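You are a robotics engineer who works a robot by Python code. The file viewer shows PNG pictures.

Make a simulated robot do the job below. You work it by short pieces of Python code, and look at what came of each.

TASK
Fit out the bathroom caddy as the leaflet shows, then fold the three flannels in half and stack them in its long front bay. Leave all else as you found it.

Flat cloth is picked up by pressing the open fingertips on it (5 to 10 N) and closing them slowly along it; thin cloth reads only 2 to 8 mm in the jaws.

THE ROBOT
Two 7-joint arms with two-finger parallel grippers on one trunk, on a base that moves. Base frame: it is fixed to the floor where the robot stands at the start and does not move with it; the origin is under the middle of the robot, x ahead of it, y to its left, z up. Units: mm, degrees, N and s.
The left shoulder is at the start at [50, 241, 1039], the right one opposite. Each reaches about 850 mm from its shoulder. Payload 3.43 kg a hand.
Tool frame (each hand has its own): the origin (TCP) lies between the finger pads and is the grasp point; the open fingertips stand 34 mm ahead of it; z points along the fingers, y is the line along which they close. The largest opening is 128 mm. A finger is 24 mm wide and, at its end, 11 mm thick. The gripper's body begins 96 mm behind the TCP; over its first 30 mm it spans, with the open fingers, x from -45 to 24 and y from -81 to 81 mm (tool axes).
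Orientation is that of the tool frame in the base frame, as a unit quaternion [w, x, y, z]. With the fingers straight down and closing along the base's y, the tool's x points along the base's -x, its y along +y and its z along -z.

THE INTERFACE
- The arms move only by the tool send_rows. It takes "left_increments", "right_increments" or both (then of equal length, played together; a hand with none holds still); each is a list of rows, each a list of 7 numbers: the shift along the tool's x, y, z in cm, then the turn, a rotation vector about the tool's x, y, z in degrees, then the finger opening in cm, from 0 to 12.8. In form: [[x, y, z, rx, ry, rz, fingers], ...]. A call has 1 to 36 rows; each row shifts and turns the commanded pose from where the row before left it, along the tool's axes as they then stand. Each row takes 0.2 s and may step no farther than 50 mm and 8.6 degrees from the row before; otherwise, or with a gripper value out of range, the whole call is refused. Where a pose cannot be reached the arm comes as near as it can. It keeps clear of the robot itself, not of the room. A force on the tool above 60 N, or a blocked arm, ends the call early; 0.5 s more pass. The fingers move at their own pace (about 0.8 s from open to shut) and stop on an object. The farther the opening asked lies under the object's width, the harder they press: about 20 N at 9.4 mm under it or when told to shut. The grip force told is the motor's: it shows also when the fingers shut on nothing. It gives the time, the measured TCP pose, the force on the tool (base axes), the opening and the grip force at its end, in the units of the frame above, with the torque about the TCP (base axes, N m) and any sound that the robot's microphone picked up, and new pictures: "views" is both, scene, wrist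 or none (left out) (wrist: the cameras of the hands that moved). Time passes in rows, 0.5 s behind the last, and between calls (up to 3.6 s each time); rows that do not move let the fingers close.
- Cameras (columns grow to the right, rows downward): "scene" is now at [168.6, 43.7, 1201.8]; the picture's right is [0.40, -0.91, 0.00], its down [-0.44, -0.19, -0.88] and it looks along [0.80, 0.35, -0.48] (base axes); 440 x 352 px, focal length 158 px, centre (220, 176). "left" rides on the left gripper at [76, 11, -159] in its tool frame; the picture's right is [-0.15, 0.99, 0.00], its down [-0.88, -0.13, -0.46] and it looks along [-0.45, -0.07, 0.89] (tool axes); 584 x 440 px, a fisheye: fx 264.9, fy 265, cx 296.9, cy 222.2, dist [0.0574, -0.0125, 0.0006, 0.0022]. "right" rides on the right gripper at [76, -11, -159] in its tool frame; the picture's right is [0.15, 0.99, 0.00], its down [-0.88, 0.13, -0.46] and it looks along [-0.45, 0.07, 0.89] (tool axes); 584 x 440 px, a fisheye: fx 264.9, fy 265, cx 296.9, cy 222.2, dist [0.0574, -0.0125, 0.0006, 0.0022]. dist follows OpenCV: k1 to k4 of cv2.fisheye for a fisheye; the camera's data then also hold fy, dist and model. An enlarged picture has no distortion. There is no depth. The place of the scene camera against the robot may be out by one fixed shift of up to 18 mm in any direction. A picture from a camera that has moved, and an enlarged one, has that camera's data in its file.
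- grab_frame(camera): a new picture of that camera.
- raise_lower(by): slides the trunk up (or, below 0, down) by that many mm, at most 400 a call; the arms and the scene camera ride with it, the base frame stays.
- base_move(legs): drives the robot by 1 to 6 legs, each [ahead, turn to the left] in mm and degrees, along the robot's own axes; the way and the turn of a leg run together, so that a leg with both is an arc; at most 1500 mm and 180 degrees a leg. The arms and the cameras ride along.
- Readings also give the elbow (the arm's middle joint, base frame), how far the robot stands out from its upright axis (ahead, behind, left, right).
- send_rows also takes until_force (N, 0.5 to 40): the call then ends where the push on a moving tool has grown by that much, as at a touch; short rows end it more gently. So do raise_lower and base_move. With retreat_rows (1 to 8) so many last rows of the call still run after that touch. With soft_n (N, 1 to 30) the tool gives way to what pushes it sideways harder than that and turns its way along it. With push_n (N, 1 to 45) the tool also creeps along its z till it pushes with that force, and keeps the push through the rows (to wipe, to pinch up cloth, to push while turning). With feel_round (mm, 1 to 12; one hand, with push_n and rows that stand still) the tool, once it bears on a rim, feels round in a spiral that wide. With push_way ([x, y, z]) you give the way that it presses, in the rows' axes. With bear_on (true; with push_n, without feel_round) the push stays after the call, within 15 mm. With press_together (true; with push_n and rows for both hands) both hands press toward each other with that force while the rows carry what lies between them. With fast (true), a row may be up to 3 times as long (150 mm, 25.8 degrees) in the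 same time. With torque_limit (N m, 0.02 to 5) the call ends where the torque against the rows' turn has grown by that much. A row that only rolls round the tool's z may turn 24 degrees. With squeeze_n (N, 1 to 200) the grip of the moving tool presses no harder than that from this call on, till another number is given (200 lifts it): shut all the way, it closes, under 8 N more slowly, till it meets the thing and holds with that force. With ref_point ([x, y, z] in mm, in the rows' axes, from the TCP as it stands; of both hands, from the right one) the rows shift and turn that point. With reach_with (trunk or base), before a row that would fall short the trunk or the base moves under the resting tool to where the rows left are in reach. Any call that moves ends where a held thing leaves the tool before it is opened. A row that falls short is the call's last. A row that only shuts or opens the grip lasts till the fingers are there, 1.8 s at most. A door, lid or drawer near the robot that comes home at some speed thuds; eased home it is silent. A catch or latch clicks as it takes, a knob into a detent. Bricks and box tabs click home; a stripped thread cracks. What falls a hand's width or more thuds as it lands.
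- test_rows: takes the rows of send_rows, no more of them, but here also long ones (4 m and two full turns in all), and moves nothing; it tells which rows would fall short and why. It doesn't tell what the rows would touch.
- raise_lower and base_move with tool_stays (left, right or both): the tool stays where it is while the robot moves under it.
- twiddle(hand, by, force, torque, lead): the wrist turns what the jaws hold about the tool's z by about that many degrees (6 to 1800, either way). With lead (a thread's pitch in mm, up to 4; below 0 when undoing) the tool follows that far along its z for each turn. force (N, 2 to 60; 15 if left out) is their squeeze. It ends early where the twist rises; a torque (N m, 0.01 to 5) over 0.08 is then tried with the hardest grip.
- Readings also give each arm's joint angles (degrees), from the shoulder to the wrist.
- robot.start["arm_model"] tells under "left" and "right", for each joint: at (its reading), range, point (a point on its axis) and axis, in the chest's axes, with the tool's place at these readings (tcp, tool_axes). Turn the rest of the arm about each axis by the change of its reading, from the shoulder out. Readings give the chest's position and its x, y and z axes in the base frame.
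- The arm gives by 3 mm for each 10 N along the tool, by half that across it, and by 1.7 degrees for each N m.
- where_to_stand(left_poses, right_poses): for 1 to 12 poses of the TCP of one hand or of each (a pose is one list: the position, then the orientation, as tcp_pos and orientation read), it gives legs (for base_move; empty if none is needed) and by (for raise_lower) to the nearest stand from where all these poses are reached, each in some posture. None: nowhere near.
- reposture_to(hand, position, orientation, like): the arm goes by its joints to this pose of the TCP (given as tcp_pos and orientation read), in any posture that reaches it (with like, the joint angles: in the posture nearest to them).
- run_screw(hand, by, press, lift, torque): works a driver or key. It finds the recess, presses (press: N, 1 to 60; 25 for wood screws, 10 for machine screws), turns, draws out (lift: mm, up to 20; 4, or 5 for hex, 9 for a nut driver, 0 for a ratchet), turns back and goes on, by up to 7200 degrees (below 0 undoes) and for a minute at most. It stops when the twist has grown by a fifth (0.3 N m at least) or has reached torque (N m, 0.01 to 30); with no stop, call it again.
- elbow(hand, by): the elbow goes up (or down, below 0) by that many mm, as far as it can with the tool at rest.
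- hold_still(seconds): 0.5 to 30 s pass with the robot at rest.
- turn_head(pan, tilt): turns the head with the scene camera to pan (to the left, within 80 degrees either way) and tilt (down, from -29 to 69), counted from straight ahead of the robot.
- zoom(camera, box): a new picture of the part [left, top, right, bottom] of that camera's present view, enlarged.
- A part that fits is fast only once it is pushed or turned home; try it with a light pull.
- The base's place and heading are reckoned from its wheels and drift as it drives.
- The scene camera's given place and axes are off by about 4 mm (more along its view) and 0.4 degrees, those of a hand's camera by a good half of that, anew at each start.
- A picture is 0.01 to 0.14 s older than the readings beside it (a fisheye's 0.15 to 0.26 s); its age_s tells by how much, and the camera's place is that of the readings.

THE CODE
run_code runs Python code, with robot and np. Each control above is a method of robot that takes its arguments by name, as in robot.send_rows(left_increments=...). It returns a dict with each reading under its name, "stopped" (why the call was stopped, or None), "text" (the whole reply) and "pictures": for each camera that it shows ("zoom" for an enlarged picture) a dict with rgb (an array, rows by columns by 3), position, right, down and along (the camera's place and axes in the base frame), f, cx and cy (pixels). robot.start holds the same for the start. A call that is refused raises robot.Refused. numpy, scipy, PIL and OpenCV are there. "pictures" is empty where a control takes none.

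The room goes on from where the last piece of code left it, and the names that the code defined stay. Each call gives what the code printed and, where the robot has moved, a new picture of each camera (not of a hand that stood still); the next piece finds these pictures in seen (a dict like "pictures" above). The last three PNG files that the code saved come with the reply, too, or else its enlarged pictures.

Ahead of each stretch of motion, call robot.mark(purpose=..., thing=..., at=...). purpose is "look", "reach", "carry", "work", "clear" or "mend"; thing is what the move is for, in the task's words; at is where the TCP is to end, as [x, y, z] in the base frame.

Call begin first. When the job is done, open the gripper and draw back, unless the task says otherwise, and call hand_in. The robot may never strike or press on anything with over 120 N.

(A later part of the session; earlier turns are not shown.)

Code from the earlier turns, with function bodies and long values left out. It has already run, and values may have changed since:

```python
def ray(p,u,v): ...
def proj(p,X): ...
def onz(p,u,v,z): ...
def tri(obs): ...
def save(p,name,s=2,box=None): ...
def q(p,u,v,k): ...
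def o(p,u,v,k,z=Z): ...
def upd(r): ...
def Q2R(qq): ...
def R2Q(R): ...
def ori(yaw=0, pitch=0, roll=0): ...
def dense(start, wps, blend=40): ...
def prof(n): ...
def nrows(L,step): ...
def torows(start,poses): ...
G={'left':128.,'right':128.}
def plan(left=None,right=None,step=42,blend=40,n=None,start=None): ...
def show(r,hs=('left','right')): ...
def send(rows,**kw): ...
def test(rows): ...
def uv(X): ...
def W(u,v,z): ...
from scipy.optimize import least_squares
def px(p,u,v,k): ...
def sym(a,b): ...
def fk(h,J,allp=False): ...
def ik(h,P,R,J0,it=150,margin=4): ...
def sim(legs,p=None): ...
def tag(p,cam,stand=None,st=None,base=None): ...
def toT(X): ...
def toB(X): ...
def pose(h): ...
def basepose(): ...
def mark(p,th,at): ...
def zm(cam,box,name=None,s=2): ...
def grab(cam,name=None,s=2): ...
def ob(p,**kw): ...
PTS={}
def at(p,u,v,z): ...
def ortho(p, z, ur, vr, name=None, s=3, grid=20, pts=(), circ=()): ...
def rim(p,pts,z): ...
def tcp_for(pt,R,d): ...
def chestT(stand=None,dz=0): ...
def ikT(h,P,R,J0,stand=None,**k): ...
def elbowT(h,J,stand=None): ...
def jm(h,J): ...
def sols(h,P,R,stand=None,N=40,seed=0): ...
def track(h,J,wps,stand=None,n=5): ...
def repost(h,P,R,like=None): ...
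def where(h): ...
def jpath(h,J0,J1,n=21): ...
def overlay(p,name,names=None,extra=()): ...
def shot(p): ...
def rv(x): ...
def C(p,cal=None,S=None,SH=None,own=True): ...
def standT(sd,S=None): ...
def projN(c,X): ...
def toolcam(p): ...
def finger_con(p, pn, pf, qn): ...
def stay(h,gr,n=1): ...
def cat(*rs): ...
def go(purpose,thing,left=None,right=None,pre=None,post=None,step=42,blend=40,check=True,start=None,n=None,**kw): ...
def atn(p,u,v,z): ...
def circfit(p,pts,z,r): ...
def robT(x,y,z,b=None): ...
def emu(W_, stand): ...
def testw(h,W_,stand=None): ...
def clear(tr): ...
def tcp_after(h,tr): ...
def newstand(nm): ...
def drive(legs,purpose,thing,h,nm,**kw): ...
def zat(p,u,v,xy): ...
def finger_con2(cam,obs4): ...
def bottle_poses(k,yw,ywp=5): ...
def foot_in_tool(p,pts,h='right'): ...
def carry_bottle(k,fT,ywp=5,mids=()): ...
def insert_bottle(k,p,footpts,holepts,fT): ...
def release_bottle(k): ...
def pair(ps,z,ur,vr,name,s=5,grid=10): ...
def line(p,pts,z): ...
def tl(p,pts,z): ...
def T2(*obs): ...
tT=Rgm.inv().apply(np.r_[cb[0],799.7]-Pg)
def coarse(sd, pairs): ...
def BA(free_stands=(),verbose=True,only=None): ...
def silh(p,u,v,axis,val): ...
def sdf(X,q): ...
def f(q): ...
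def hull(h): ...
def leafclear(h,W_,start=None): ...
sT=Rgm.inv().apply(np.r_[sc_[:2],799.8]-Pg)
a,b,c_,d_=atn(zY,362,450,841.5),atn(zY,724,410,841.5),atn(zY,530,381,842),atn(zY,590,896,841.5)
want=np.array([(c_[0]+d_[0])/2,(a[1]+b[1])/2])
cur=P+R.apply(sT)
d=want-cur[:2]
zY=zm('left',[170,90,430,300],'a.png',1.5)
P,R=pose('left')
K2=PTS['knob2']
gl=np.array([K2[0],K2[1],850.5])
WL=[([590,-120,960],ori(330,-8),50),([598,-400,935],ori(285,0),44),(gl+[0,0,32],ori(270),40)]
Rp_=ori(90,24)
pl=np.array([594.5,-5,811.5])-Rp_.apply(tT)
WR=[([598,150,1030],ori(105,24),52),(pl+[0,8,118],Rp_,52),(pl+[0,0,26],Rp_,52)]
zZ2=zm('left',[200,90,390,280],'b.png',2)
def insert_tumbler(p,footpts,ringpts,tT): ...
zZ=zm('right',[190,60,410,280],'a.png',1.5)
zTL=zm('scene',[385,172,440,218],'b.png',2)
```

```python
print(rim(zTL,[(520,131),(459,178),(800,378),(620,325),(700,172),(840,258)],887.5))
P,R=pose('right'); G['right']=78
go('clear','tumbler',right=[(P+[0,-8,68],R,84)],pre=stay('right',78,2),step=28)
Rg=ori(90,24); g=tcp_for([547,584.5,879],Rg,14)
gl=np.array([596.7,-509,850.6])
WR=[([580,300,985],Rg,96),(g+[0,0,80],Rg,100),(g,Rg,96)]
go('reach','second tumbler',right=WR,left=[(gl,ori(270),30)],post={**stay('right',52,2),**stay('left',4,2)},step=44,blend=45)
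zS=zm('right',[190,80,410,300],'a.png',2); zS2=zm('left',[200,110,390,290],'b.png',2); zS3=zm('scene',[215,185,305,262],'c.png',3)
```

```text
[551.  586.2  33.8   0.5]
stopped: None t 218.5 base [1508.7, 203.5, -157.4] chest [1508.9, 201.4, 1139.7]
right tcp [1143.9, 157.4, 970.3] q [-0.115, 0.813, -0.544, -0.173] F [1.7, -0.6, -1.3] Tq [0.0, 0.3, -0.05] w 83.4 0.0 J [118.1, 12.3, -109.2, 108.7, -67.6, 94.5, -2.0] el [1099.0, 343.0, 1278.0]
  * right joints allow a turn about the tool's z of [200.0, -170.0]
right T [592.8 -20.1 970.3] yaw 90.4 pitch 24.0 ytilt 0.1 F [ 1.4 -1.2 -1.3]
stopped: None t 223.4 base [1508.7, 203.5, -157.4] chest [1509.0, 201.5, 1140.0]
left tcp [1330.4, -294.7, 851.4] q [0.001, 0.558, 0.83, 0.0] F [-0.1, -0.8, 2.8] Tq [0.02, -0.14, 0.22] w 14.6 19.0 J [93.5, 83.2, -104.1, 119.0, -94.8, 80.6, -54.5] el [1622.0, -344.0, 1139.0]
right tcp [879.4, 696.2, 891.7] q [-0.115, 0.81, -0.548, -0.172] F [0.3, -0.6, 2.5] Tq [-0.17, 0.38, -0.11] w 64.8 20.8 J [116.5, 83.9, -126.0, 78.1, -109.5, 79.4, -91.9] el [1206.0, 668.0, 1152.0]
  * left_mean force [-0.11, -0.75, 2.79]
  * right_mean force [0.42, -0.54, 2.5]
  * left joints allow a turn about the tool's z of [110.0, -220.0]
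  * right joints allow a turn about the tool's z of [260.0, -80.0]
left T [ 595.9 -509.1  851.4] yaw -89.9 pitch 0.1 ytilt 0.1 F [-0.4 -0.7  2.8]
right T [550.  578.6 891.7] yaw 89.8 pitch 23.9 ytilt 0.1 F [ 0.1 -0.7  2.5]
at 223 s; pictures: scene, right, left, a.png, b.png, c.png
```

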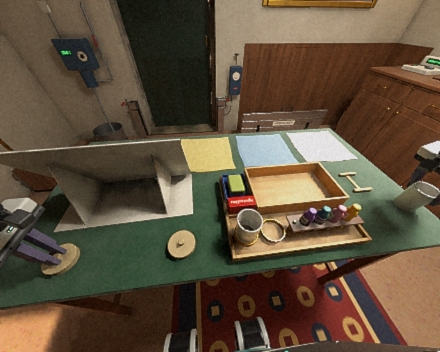

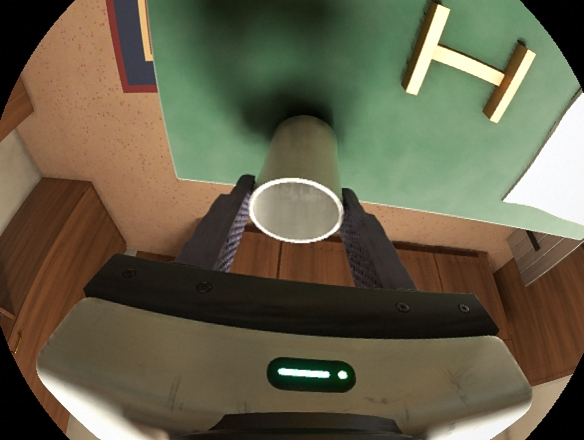

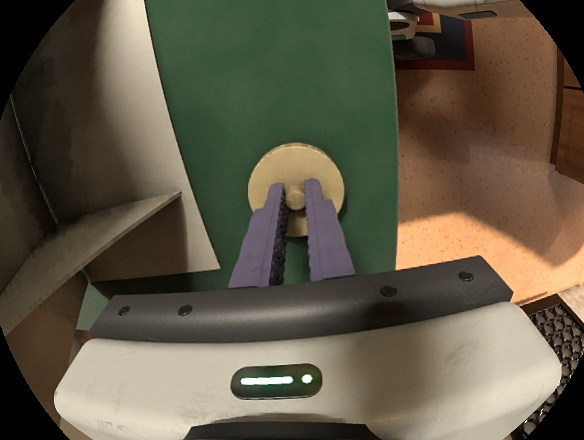

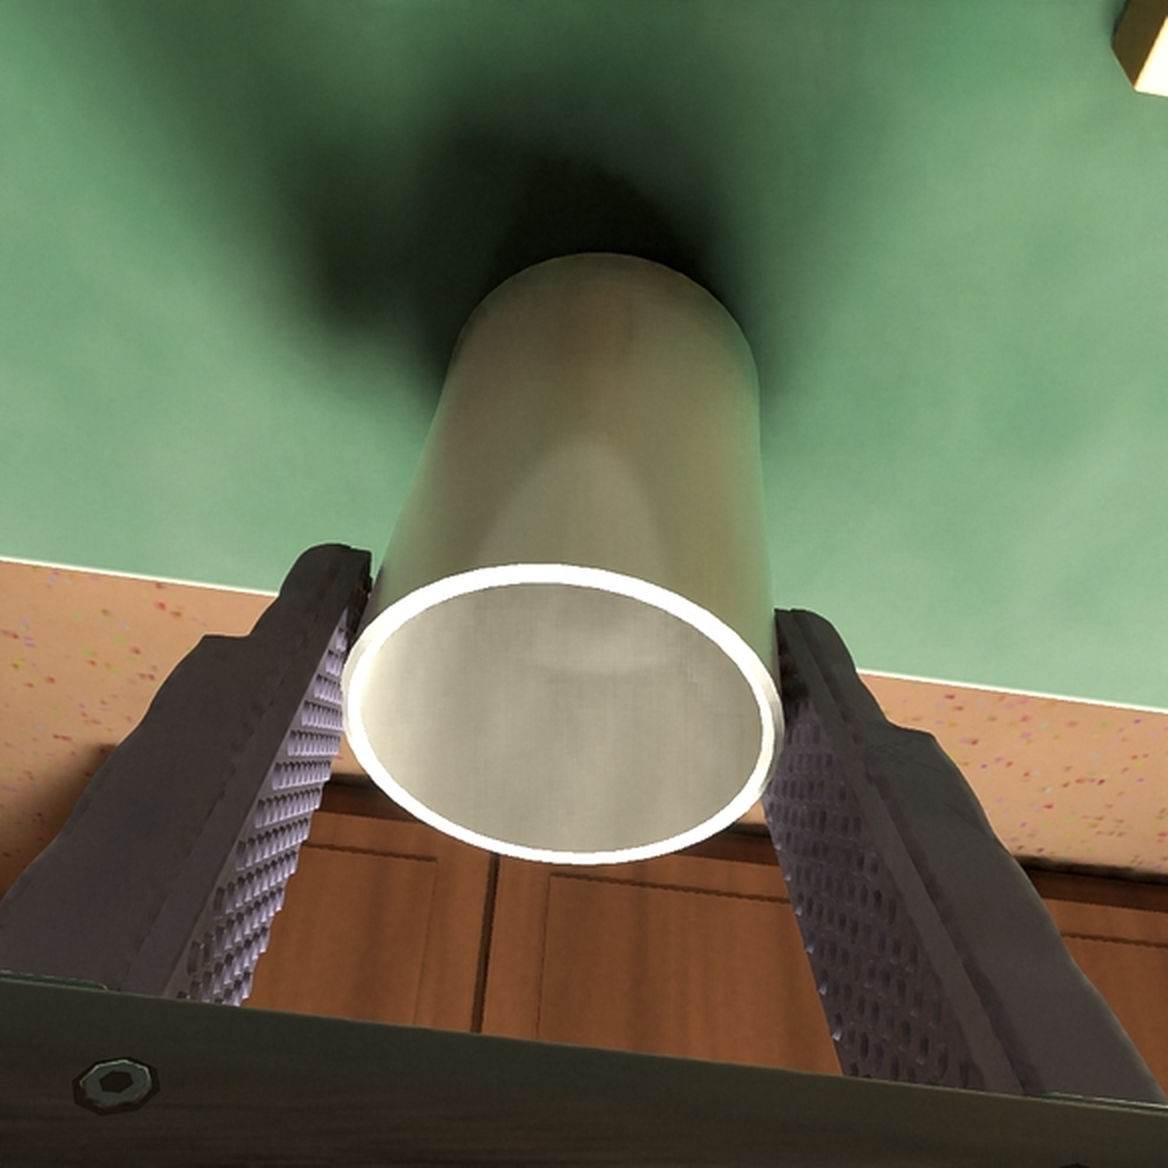

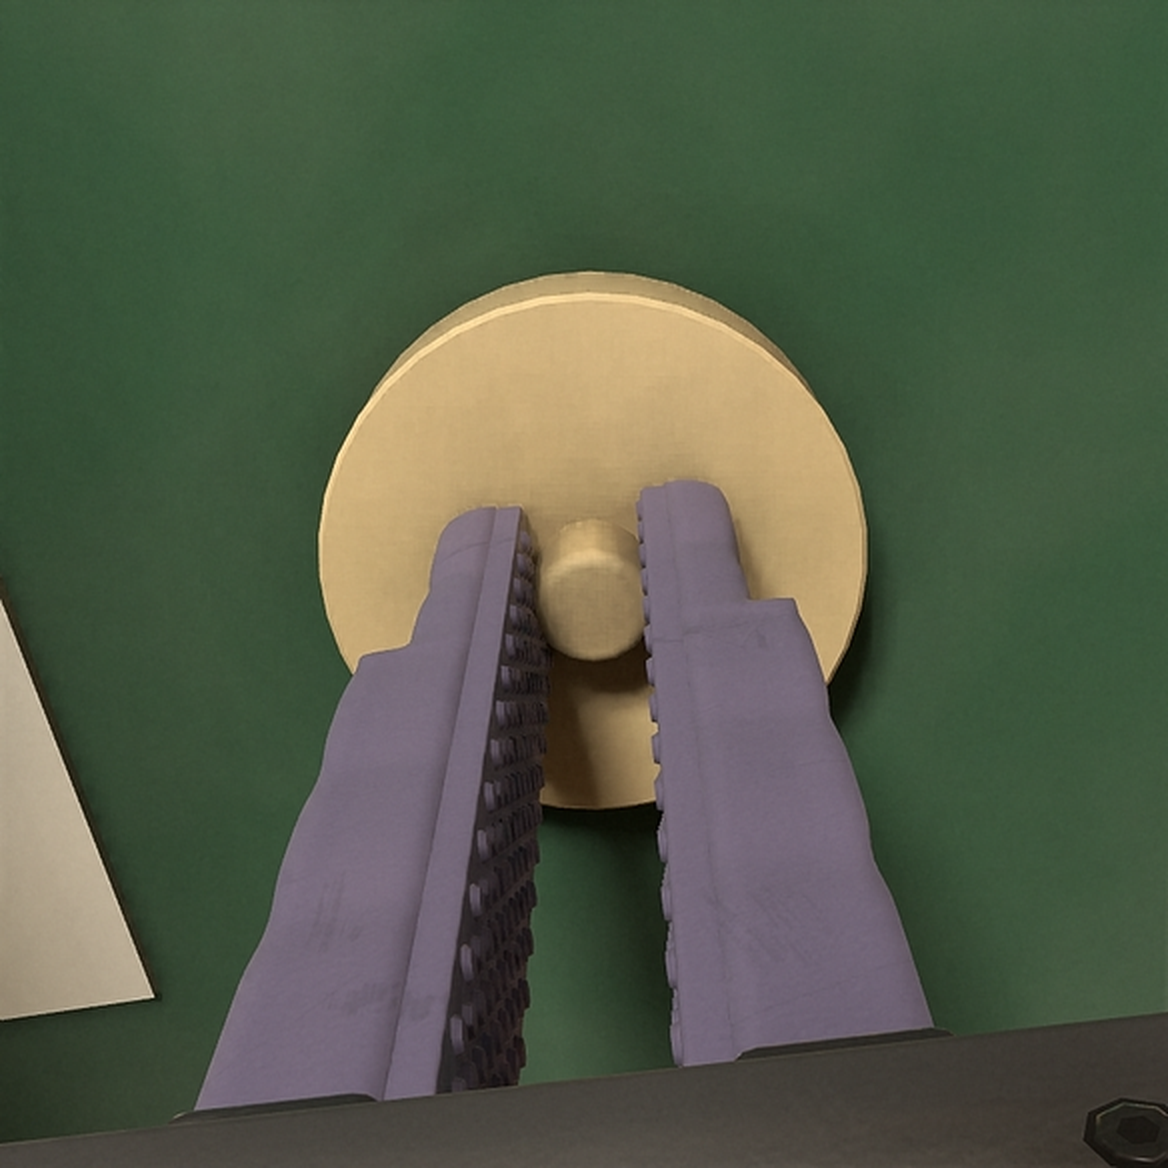

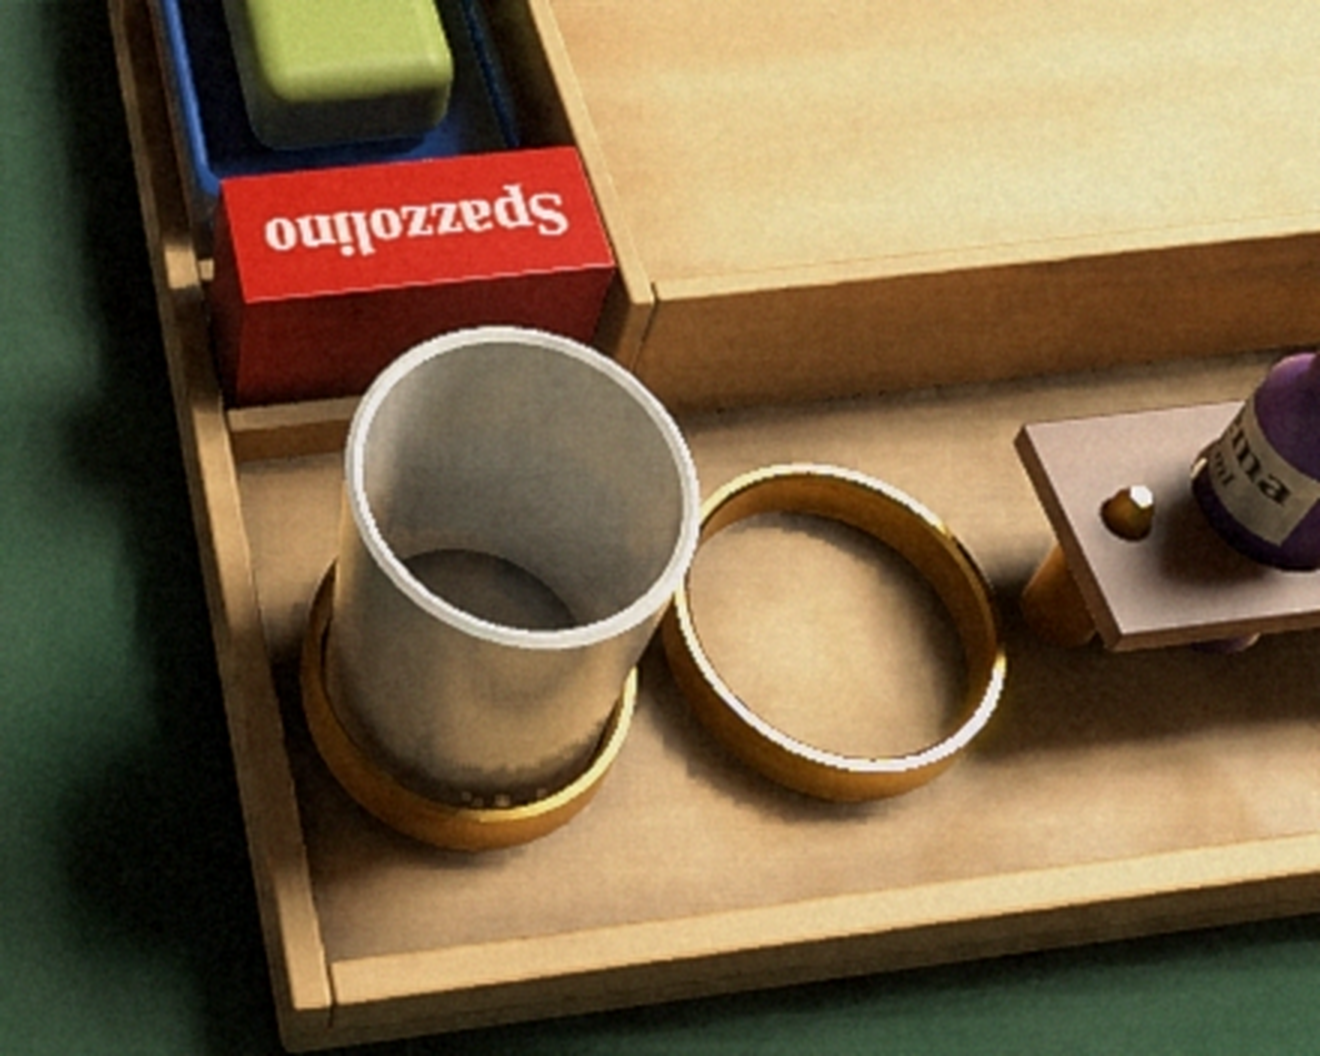

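```python
Pg,Rgm=pose('right')
cb=circfit(zS,[(597,252),(520,272),(690,278),(465,325),(748,345)],802,29.5); ct=rim(zS,[(545,563),(343,705),(585,865),(783,730),(420,592),(710,610)],887.5); print(cb,ct)
tT=Rgm.inv().apply(np.r_[cb[0],799.7]-Pg); print(tT)
Rp_=ori(90,24); pl=np.array([593.5,75.5,811.5])-Rp_.apply(tT); print(pl)
go('carry','second tumbler',right=[(Pg+[0,-10,128],Rgm,52),(pl+[0,5,128],Rp_,52),(pl+[0,0,26],Rp_,52)],step=40,blend=45)
zZ=zm('right',[190,60,410,280],'a.png',2); zZ3=zm('scene',[215,185,305,262],'c.png',3)
```

```text
(array([548. , 581.7]), np.float64(0.1057854775296434)) [550.6 583.1  33.5   0.5]
[34.4  1.8 85.4]
[595.3  72.2 903.5]
stopped: None t 227.8 base [1508.7, 203.5, -157.4] chest [1508.8, 201.6, 1139.6]
right tcp [1111.2, 243.8, 927.6] q [-0.116, 0.81, -0.548, -0.173] F [1.9, -0.1, -0.3] Tq [-0.22, 0.31, -0.11] w 64.8 19.8 J [116.3, 28.0, -117.0, 121.1, -78.0, 90.9, -4.0] el [1083.0, 425.0, 1256.0]
  * right joints allow a turn about the tool's z of [190.0, -170.0]
right T [595.   72.3 927.6] yaw 89.8 pitch 24.0 ytilt 0.1 F [ 1.7 -0.8 -0.3]
at 228 s; pictures: scene, right, a.png, c.png
```

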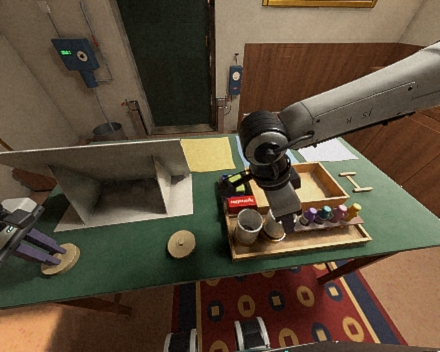

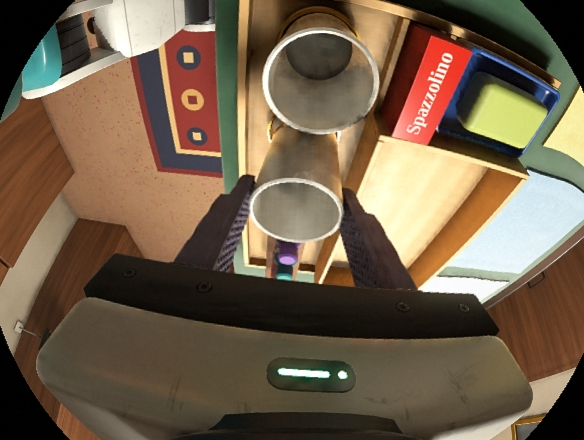

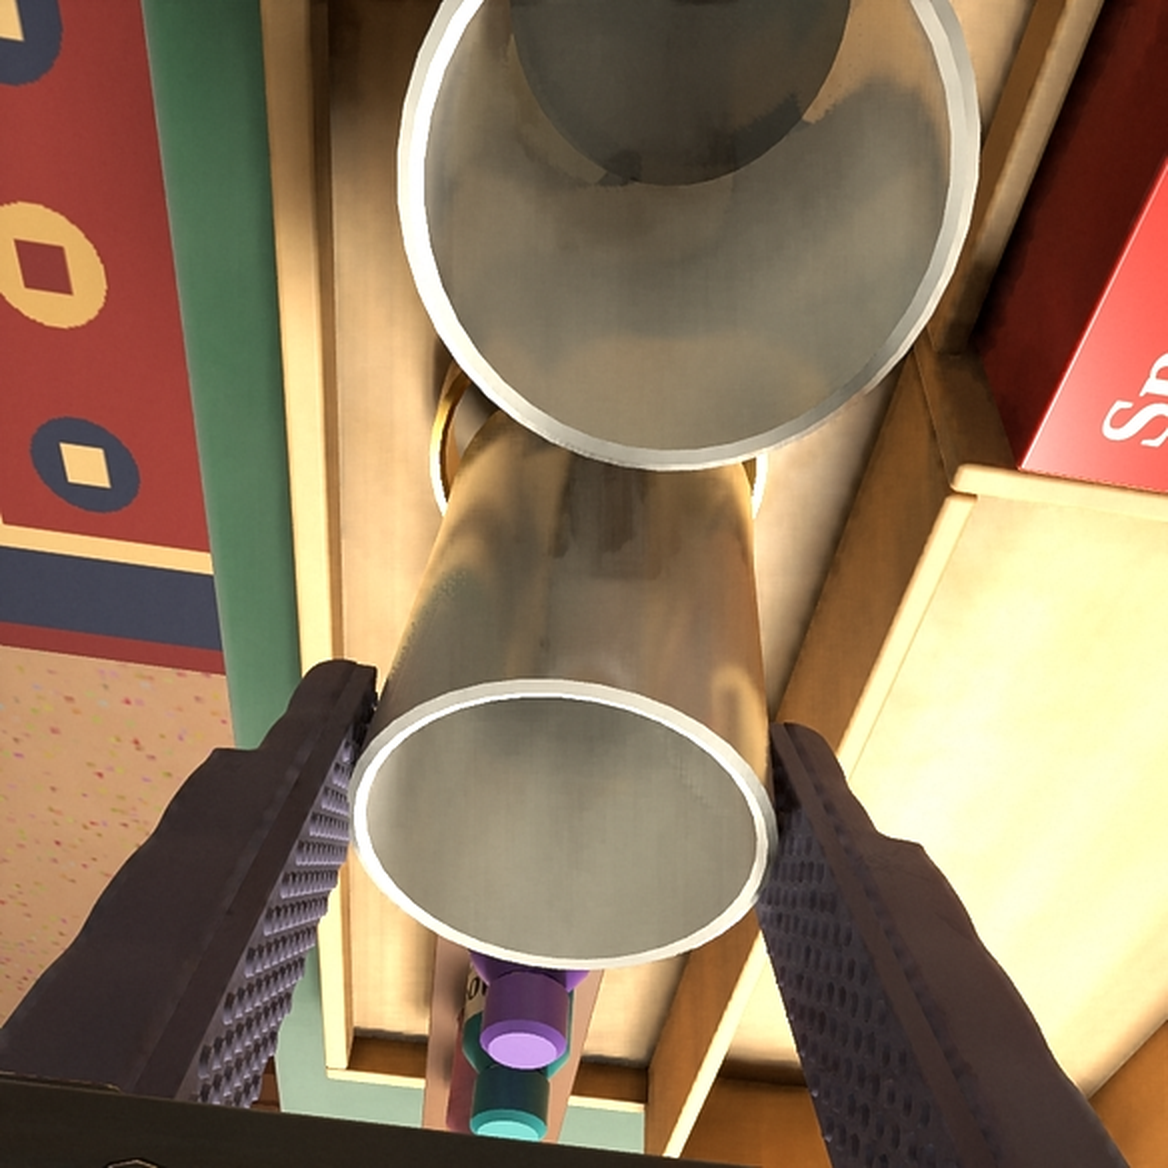

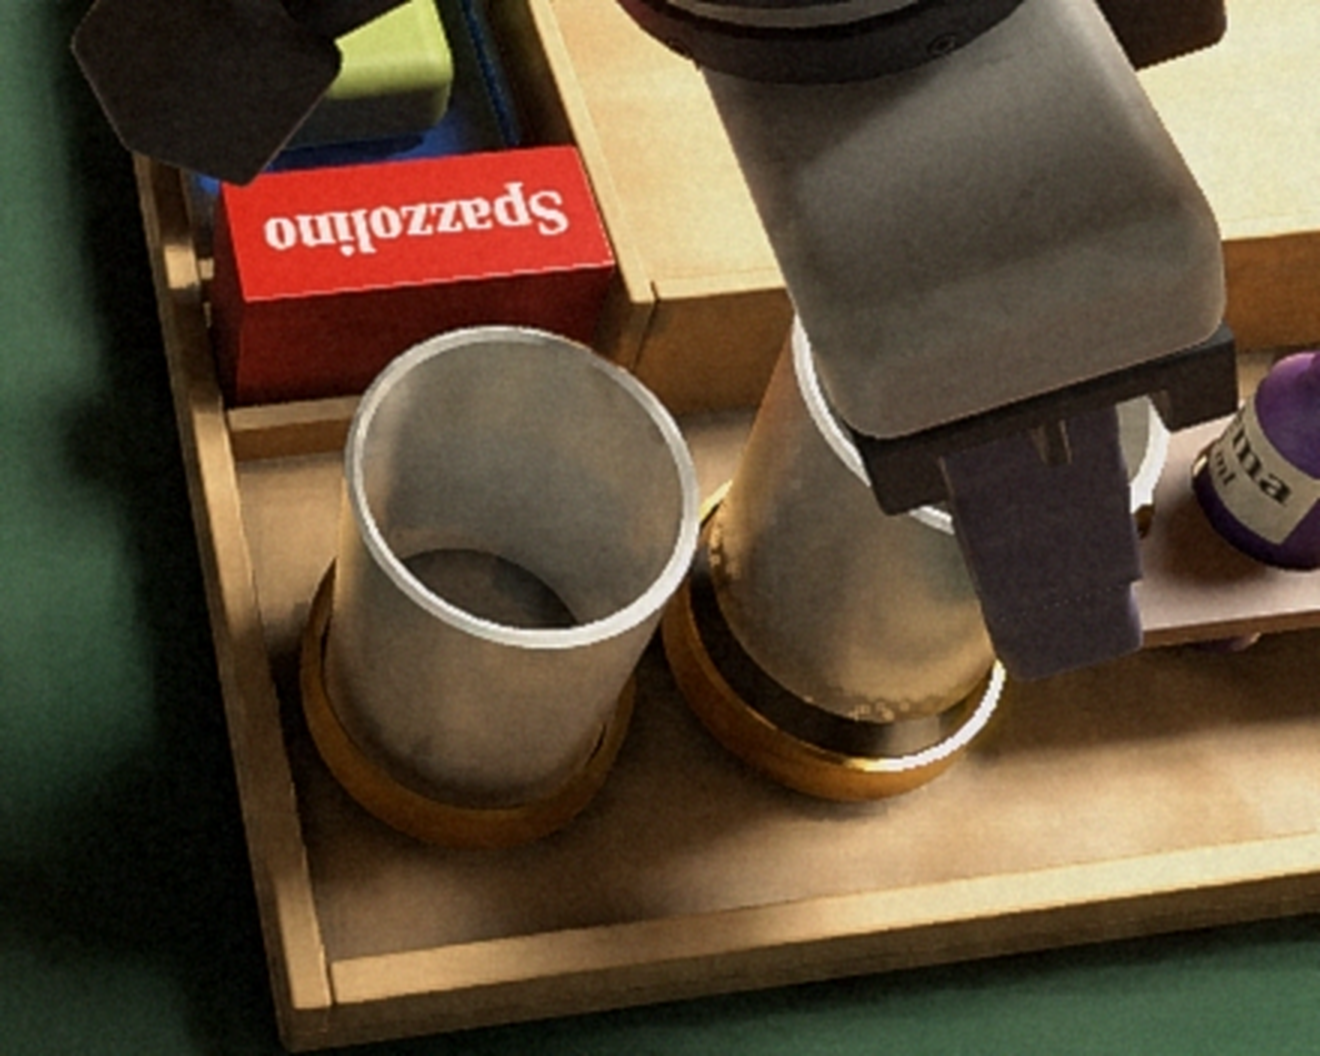

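```python
P,R=pose('right'); zf=P+R.apply(tT); print(zf)
def cf(p,pts,z,r,c0):
    Q=np.array([atn(p,u,v,z)[:2] for u,v in pts]); s_=least_squares(lambda c:np.linalg.norm(Q-c,axis=1)-r,c0); return s_.x,round(np.abs(s_.fun).max(),2)
print('hand: foot',cf(zZ,[(495,412),(463,455),(745,468)],zf[2]+2.3,29.5,zf[:2]),'ring',cf(zZ,[(441,440),(443,485),(462,392),(759,465),(752,505)],825.7,32,zf[:2]))
print('scene: foot',cf(zZ3,[(708,560),(740,645),(810,700),(895,722),(965,700)],zf[2]+2.3,29.5,zf[:2]),'ring',cf(zZ3,[(686,600),(730,700),(800,745),(880,759),(960,728),(995,670)],825.7,32,zf[:2]))
print('tumbler R rim',rim(zZ,[(397,175),(440,10),(965,50),(982,150),(680,472),(470,378),(880,375)],899.5),rim(zS3,[(500,325),(345,465),(701,505),(555,648),(400,360),(640,620)],899.5))
```

```text
[593.   75.6 835.6]
hand: foot (array([592.9,  74.8]), np.float64(0.04)) ring (array([594.1,  73.7]), np.float64(0.6))
scene: foot (array([597.2,  80. ]), np.float64(0.56)) ring (array([597.7,  79.5]), np.float64(0.92))
tumbler R rim [593.8  -6.7  32.1   0.3] [596.6  -0.4  32.9   0.2]
at 228 s; pictures: none, as the robot has not moved
```

```python
d=np.array([.9,-.8])
go('carry','second tumbler',right=[(P+[d[0],d[1],-6],R,52),(P+[d[0],d[1],809.3-zf[2]],R,52)],step=4,blend=4,until_force=5)
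print(pose('right')[0]+pose('right')[1].apply(tT))
zZ3=zm('scene',[215,185,305,262],'c.png',2)
```

```text
stopped: stopped in row 9 (right hand): the force on the tool changed by as much as was asked; the commanded pose now lies on the row's line, as far along as the tool got t 230.5 base [1508.7, 203.5, -157.4] chest [1508.9, 201.4, 1139.6]
right tcp [1112.1, 243.6, 903.6] q [-0.117, 0.81, -0.548, -0.172] F [0.1, -0.9, 1.7] Tq [-0.03, 0.03, -0.25] w 64.8 20.1 J [113.3, 27.2, -118.7, 121.1, -81.2, 88.9, -2.5] el [1077.0, 419.0, 1243.0]
  * right joints allow a turn about the tool's z of [180.0, -170.0]
  * stopped in row 9 (right hand) the force on the tool changed by as much as was asked; the commanded pose now lies on the row's line, as far along as the tool got
right T [595.7  71.8 903.6] yaw 89.8 pitch 24.0 ytilt -0.1 F [-0.2 -0.9  1.7]
[594.   75.1 811.6]
at 230 s; pictures: scene, right, c.png
```

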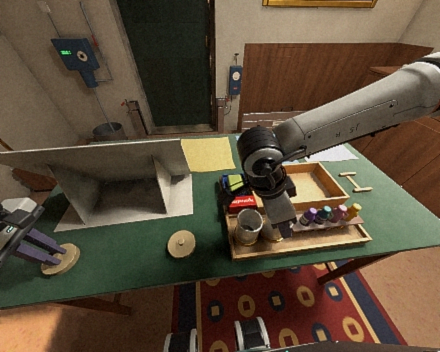

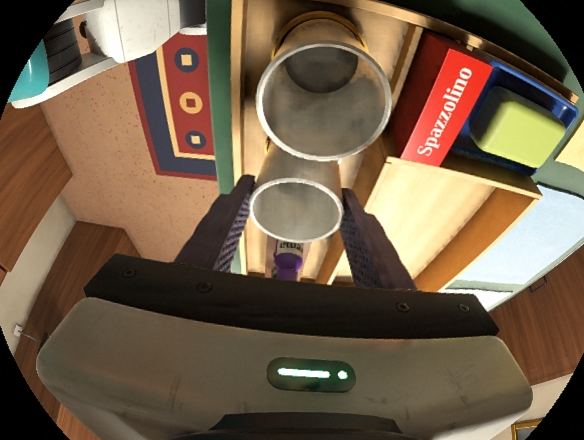

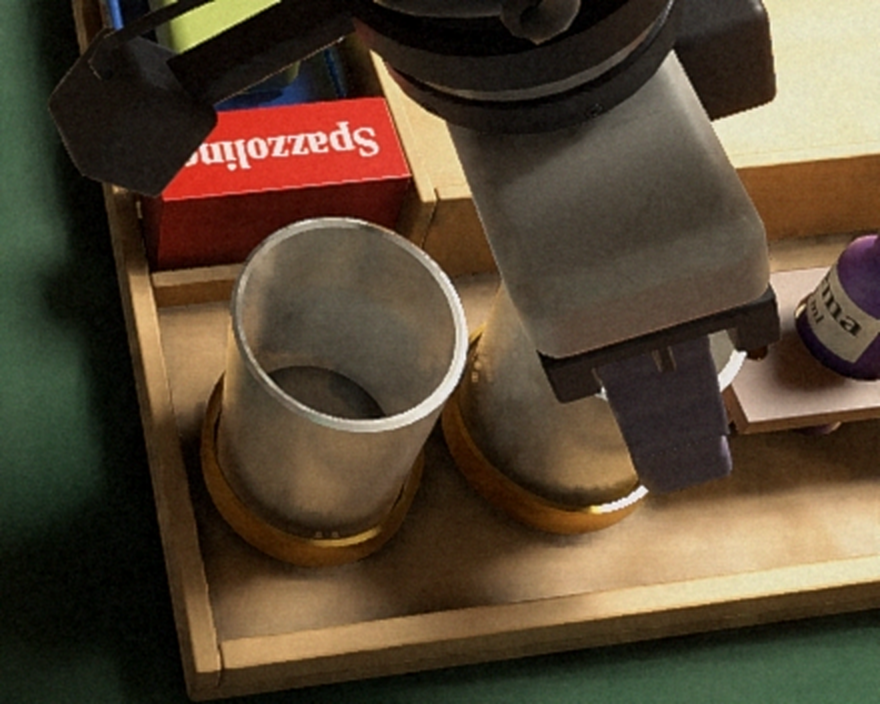

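```python
P,R=pose('right'); G['right']=78
go('clear','second tumbler',right=[(P+[0,-8,66],R,82)],pre=stay('right',78,2),step=28)
gr=np.array([596.2,-190,850.6]); Rg=ori(125)
WR=[([596,-120,968],ori(115,6),50),(gr+[0,0,70],Rg,42),(gr,Rg,34)]; print(leafclear('right',WR))
go('reach','lid',right=WR,post=stay('right',4,2),step=38,blend=35)
zS=zm('right',[200,110,390,290],'a.png',2); zS3=zm('scene',[215,185,305,262],'c.png',3)
```

```text
stopped: None t 232.4 base [1508.7, 203.5, -157.4] chest [1508.9, 201.4, 1139.6]
right tcp [1115.5, 235.6, 970.1] q [-0.116, 0.812, -0.545, -0.173] F [0.5, 0.6, -0.1] Tq [-0.19, 0.27, 0.01] w 80.9 0.1 J [119.8, 28.0, -112.1, 119.8, -72.5, 95.5, -5.9] el [1090.0, 428.0, 1273.0]
  * right joints allow a turn about the tool's z of [200.0, -170.0]
right T [595.9  63.1 970.1] yaw 90.2 pitch 24.0 ytilt 0.0 F [ 0.7  0.4 -0.1]
(46, array([ 596.2, -177.4,  925.1]), array([ -45.,   81., -130.]))
stopped: None t 235.9 base [1508.7, 203.5, -157.4] chest [1509.0, 201.4, 1139.2]
right tcp [1209.9, 0.4, 850.6] q [-0.001, 0.958, -0.287, 0.0] F [1.5, 0.3, 4.4] Tq [-0.3, 0.39, -0.11] w 14.6 20.1 J [97.9, -1.0, -107.0, 95.9, -83.5, 72.3, -29.4] el [1096.0, 263.0, 1176.0]
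  * left_mean force [0.51, -1.25, -1.31]
  * right_mean force [1.51, 0.37, 4.34]
  * right joints allow a turn about the tool's z of [210.0, -140.0]
right T [ 595.  -190.4  850.6] yaw 124.6 pitch 0.0 ytilt -0.1 F [ 1.5 -0.3  4.4]
at 236 s; pictures: scene, right, a.png, c.png
```

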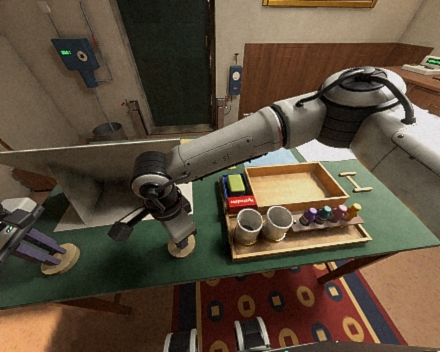

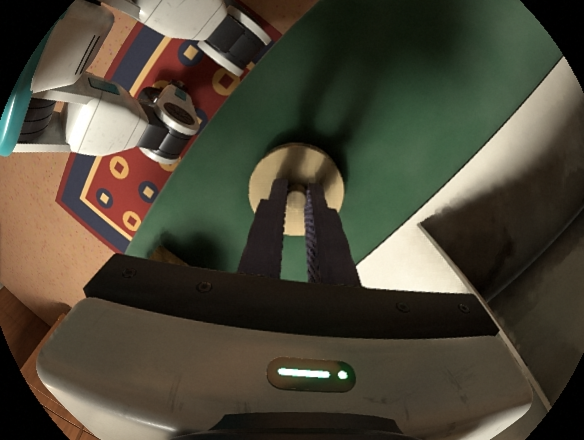

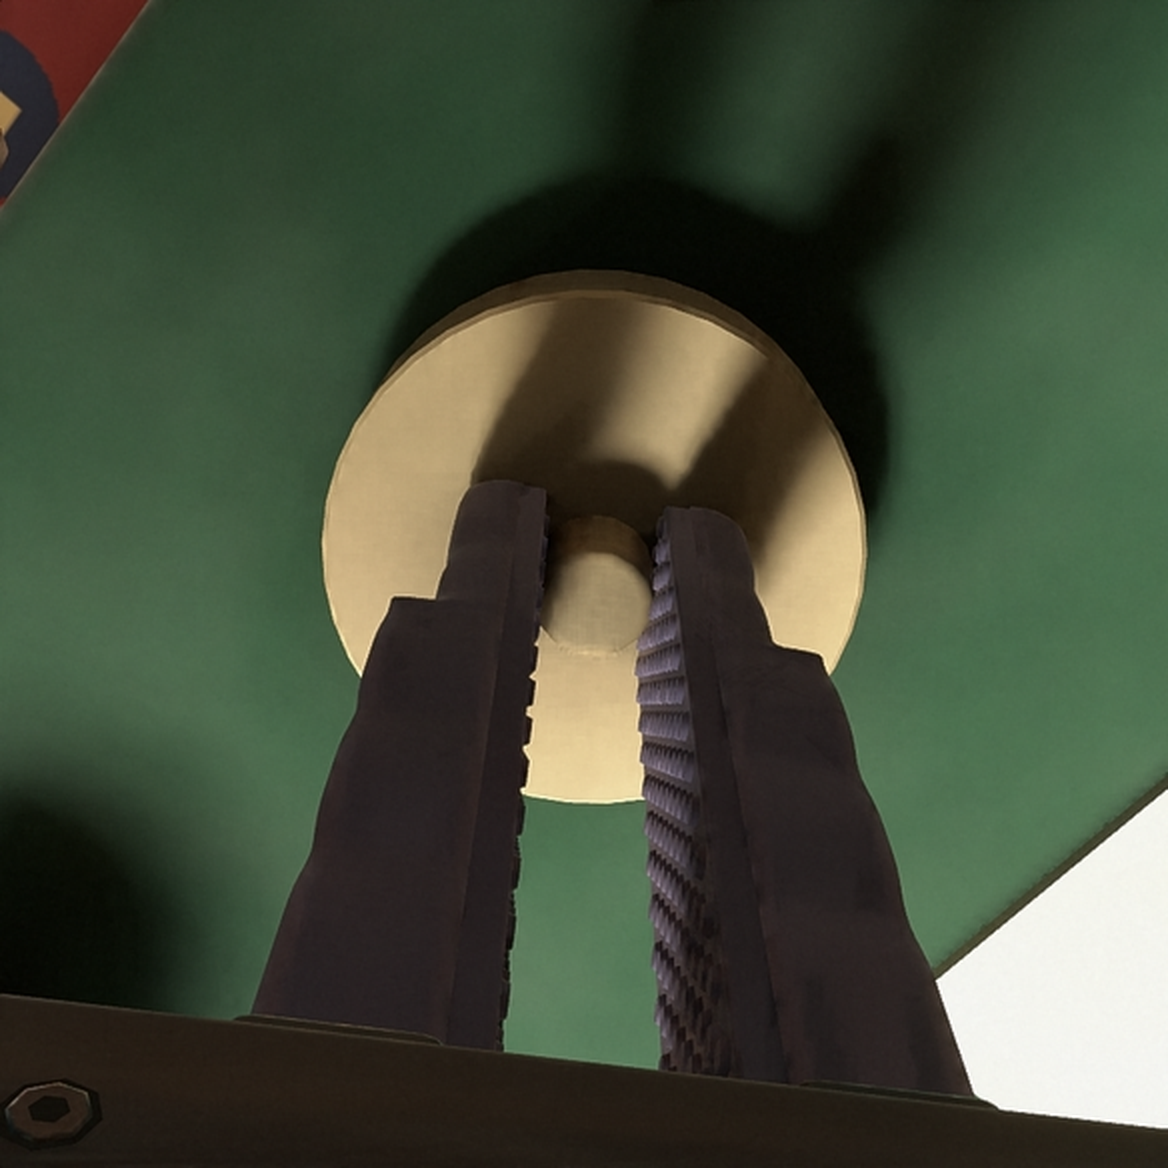

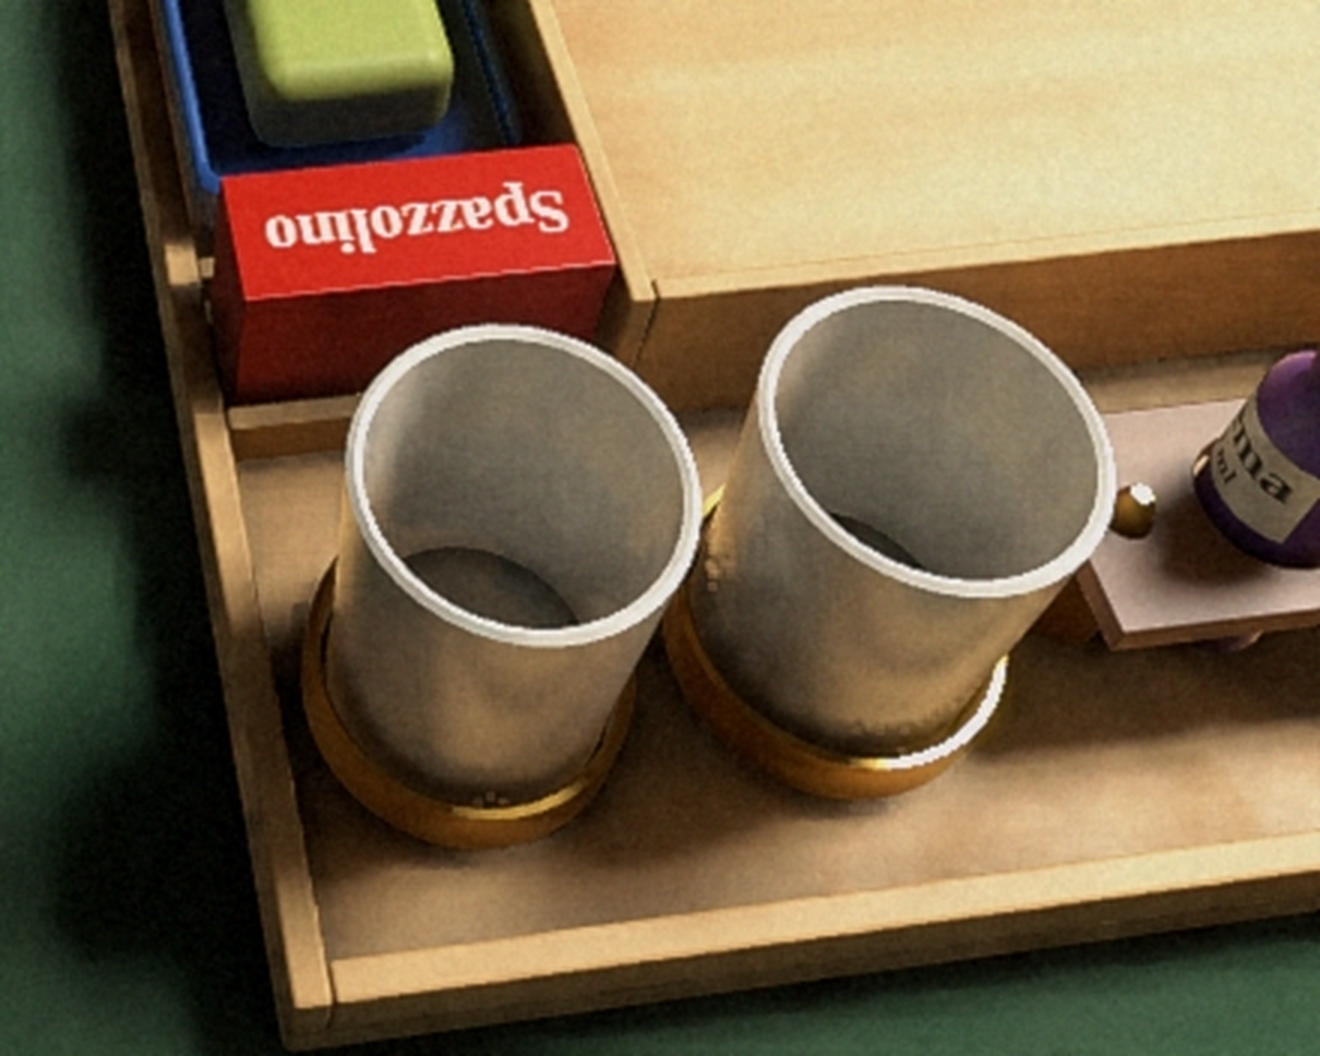

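```python
def rimn(p,pts,z):
    P=np.array([atn(p,u,v,z)[:2] for u,v in pts]); A=np.c_[2*P,np.ones(len(P))]; s_=np.linalg.lstsq(A,(P**2).sum(1),rcond=None)[0]
    r=np.sqrt(s_[2]+s_[0]**2+s_[1]**2); return np.r_[s_[:2],r,np.std(np.linalg.norm(P-s_[:2],axis=1))]
tR_s=rimn(zS3,[(500,323),(346,465),(703,503),(555,646),(400,357),(640,618),(640,374),(400,585)],899.5)
tL_s=rimn(zS3,[(895,285),(757,395),(1117,480),(985,597),(810,307),(1075,568),(1040,347),(815,533)],899.5); print(tR_s,tL_s)
Pg,Rgm=pose('right'); lc=rimn(zS,[(595,290),(322,545),(868,545),(585,804),(400,365),(780,355)],815); print(lc)
lT=Rgm.inv().apply(np.r_[lc[:2],799.8]-Pg); print(lT)
pl=np.array([594,74.3,899.5])-Rgm.apply(lT)
W_=[(Pg+[0,5,125],Rgm,4),(pl+[0,-8,32],Rgm,4),(pl+[0,0,9],Rgm,4)]; print(leafclear('right',W_))
go('carry','lid',right=W_,step=38,blend=40)
zZ=zm('right',[200,110,390,290],'a.png',2); zZ3=zm('scene',[215,185,305,262],'c.png',3)
```

```text
[596.5  -0.3  33.    0.3] [597.6  79.   33.    0.4]
[ 596.9 -192.    38.1    0.1]
[ 2.4 -0.6 50.8]
(43, array([ 594.9, -174.5,  967.1]), array([-45.,  81., -96.]))
stopped: None t 239.0 base [1508.7, 203.5, -157.4] chest [1508.9, 201.4, 1140.1]
right tcp [1106.3, 246.4, 957.9] q [-0.003, 0.958, -0.287, 0.0] F [0.0, 0.2, 1.3] Tq [-0.23, -0.15, -0.19] w 14.6 20.5 J [110.1, 52.4, -101.4, 125.9, -77.3, 87.0, -52.1] el [1101.0, 546.0, 1207.0]
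  * right joints allow a turn about the tool's z of [240.0, -120.0]
right T [591.4  76.5 957.9] yaw 124.6 pitch 0.1 ytilt -0.3 F [0.1 0.2 1.3]
at 239 s; pictures: scene, right, a.png, c.png
```

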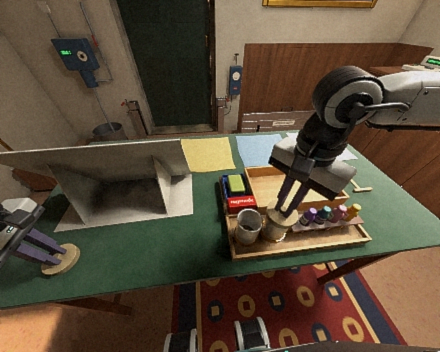

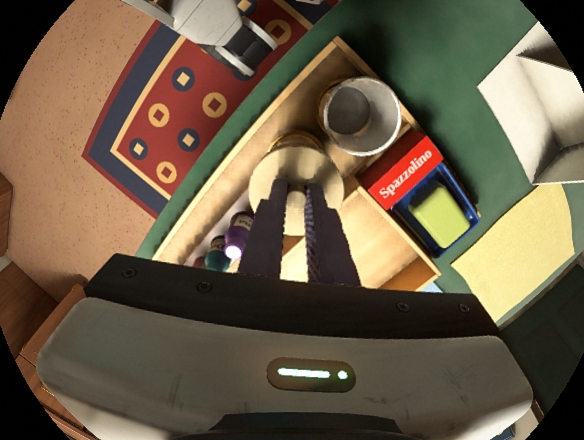

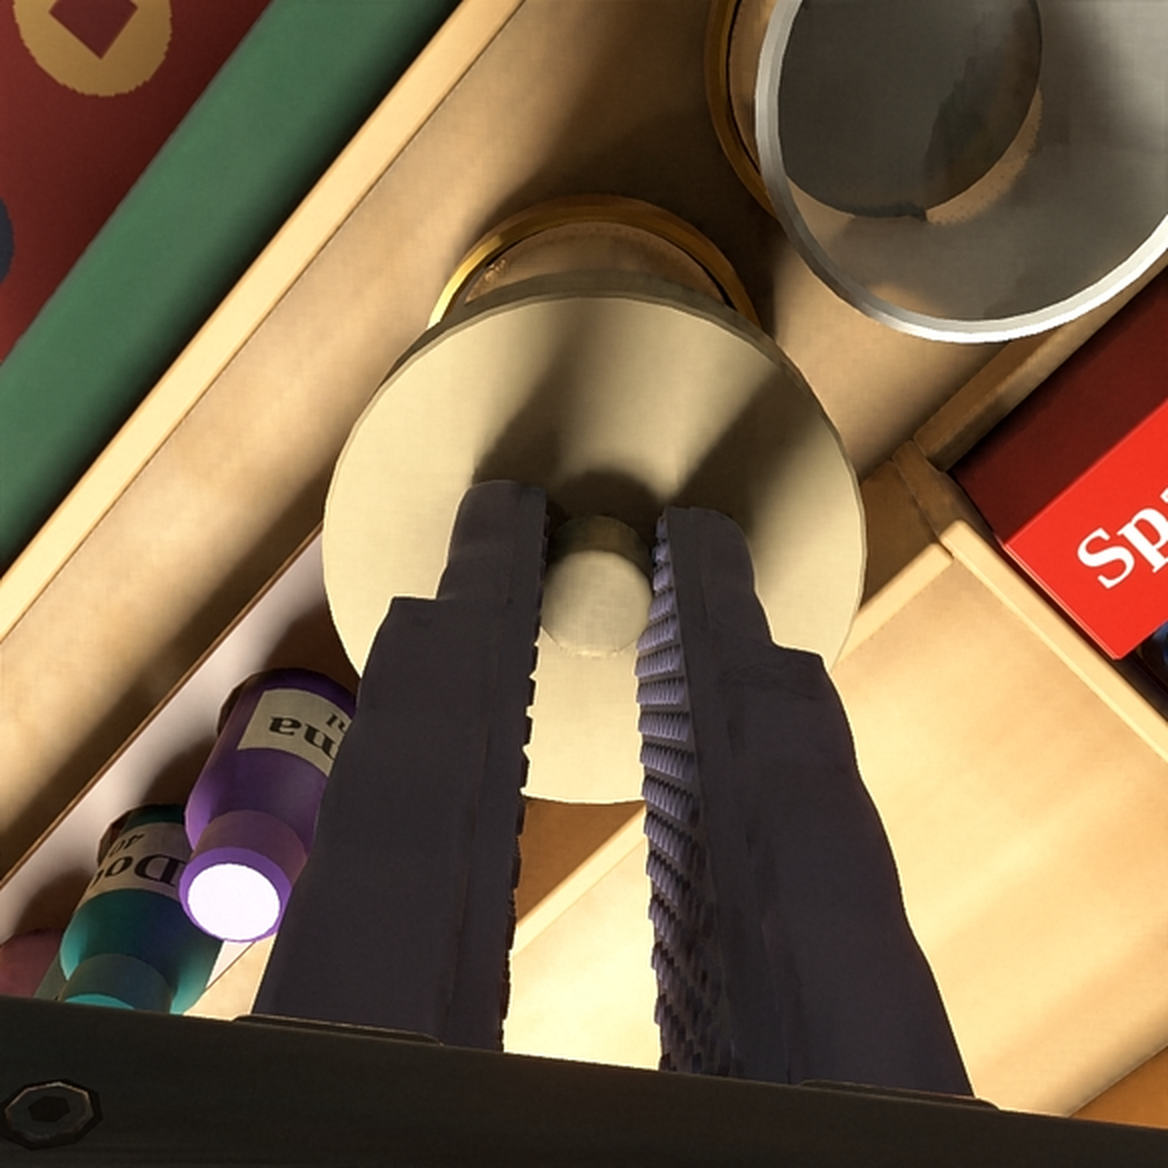

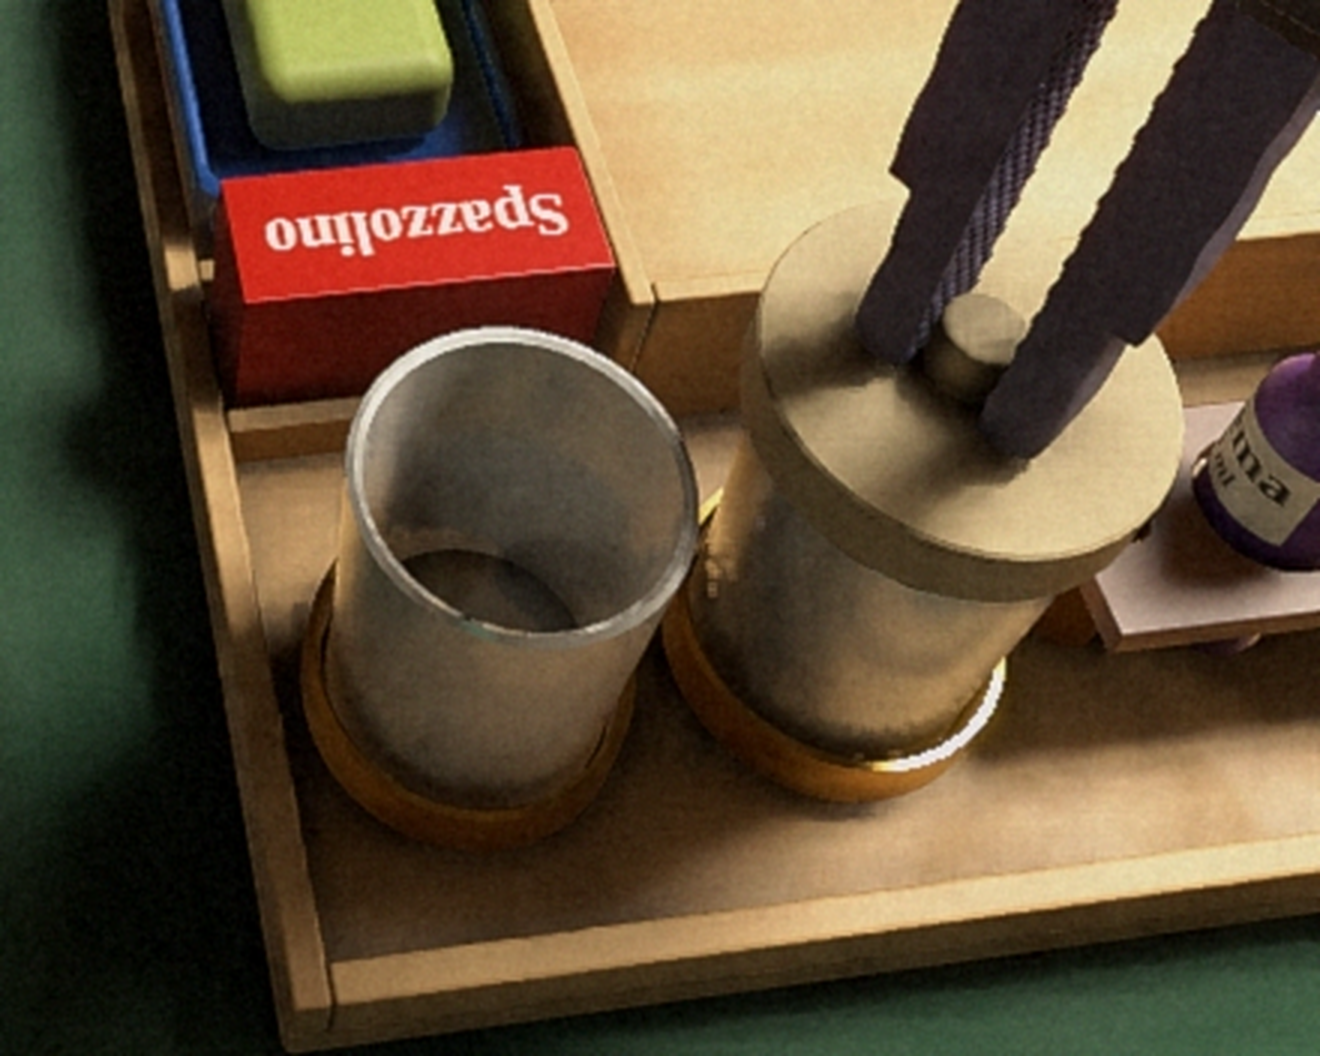

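```python
for h in ('left','right'):
    print(h, where(h))
```

```text
left T [ 595.9 -509.1  851.4] yaw -89.9 pitch 0.1 ytilt 0.2 F [-0.9 -1.1 -0.5]
left None
right T [591.4  76.5 957.9] yaw 124.6 pitch 0.1 ytilt -0.3 F [0.1 0.2 1.3]
right None
at 239 s; pictures: none, as the robot has not moved
```

```python
pS=grab('scene'); save(pS,'s.png',2)
pR=grab('right'); save(pR,'r.png',2)
save(zZ3,'z.png',3)
print(C(pS)['position'], C(pR)['position'])
```

```text
[ 786.6 -105.3 1266.9] [ 643.2   19.2 1117.5]
at 239 s; pictures: s.png, r.png, z.png
```

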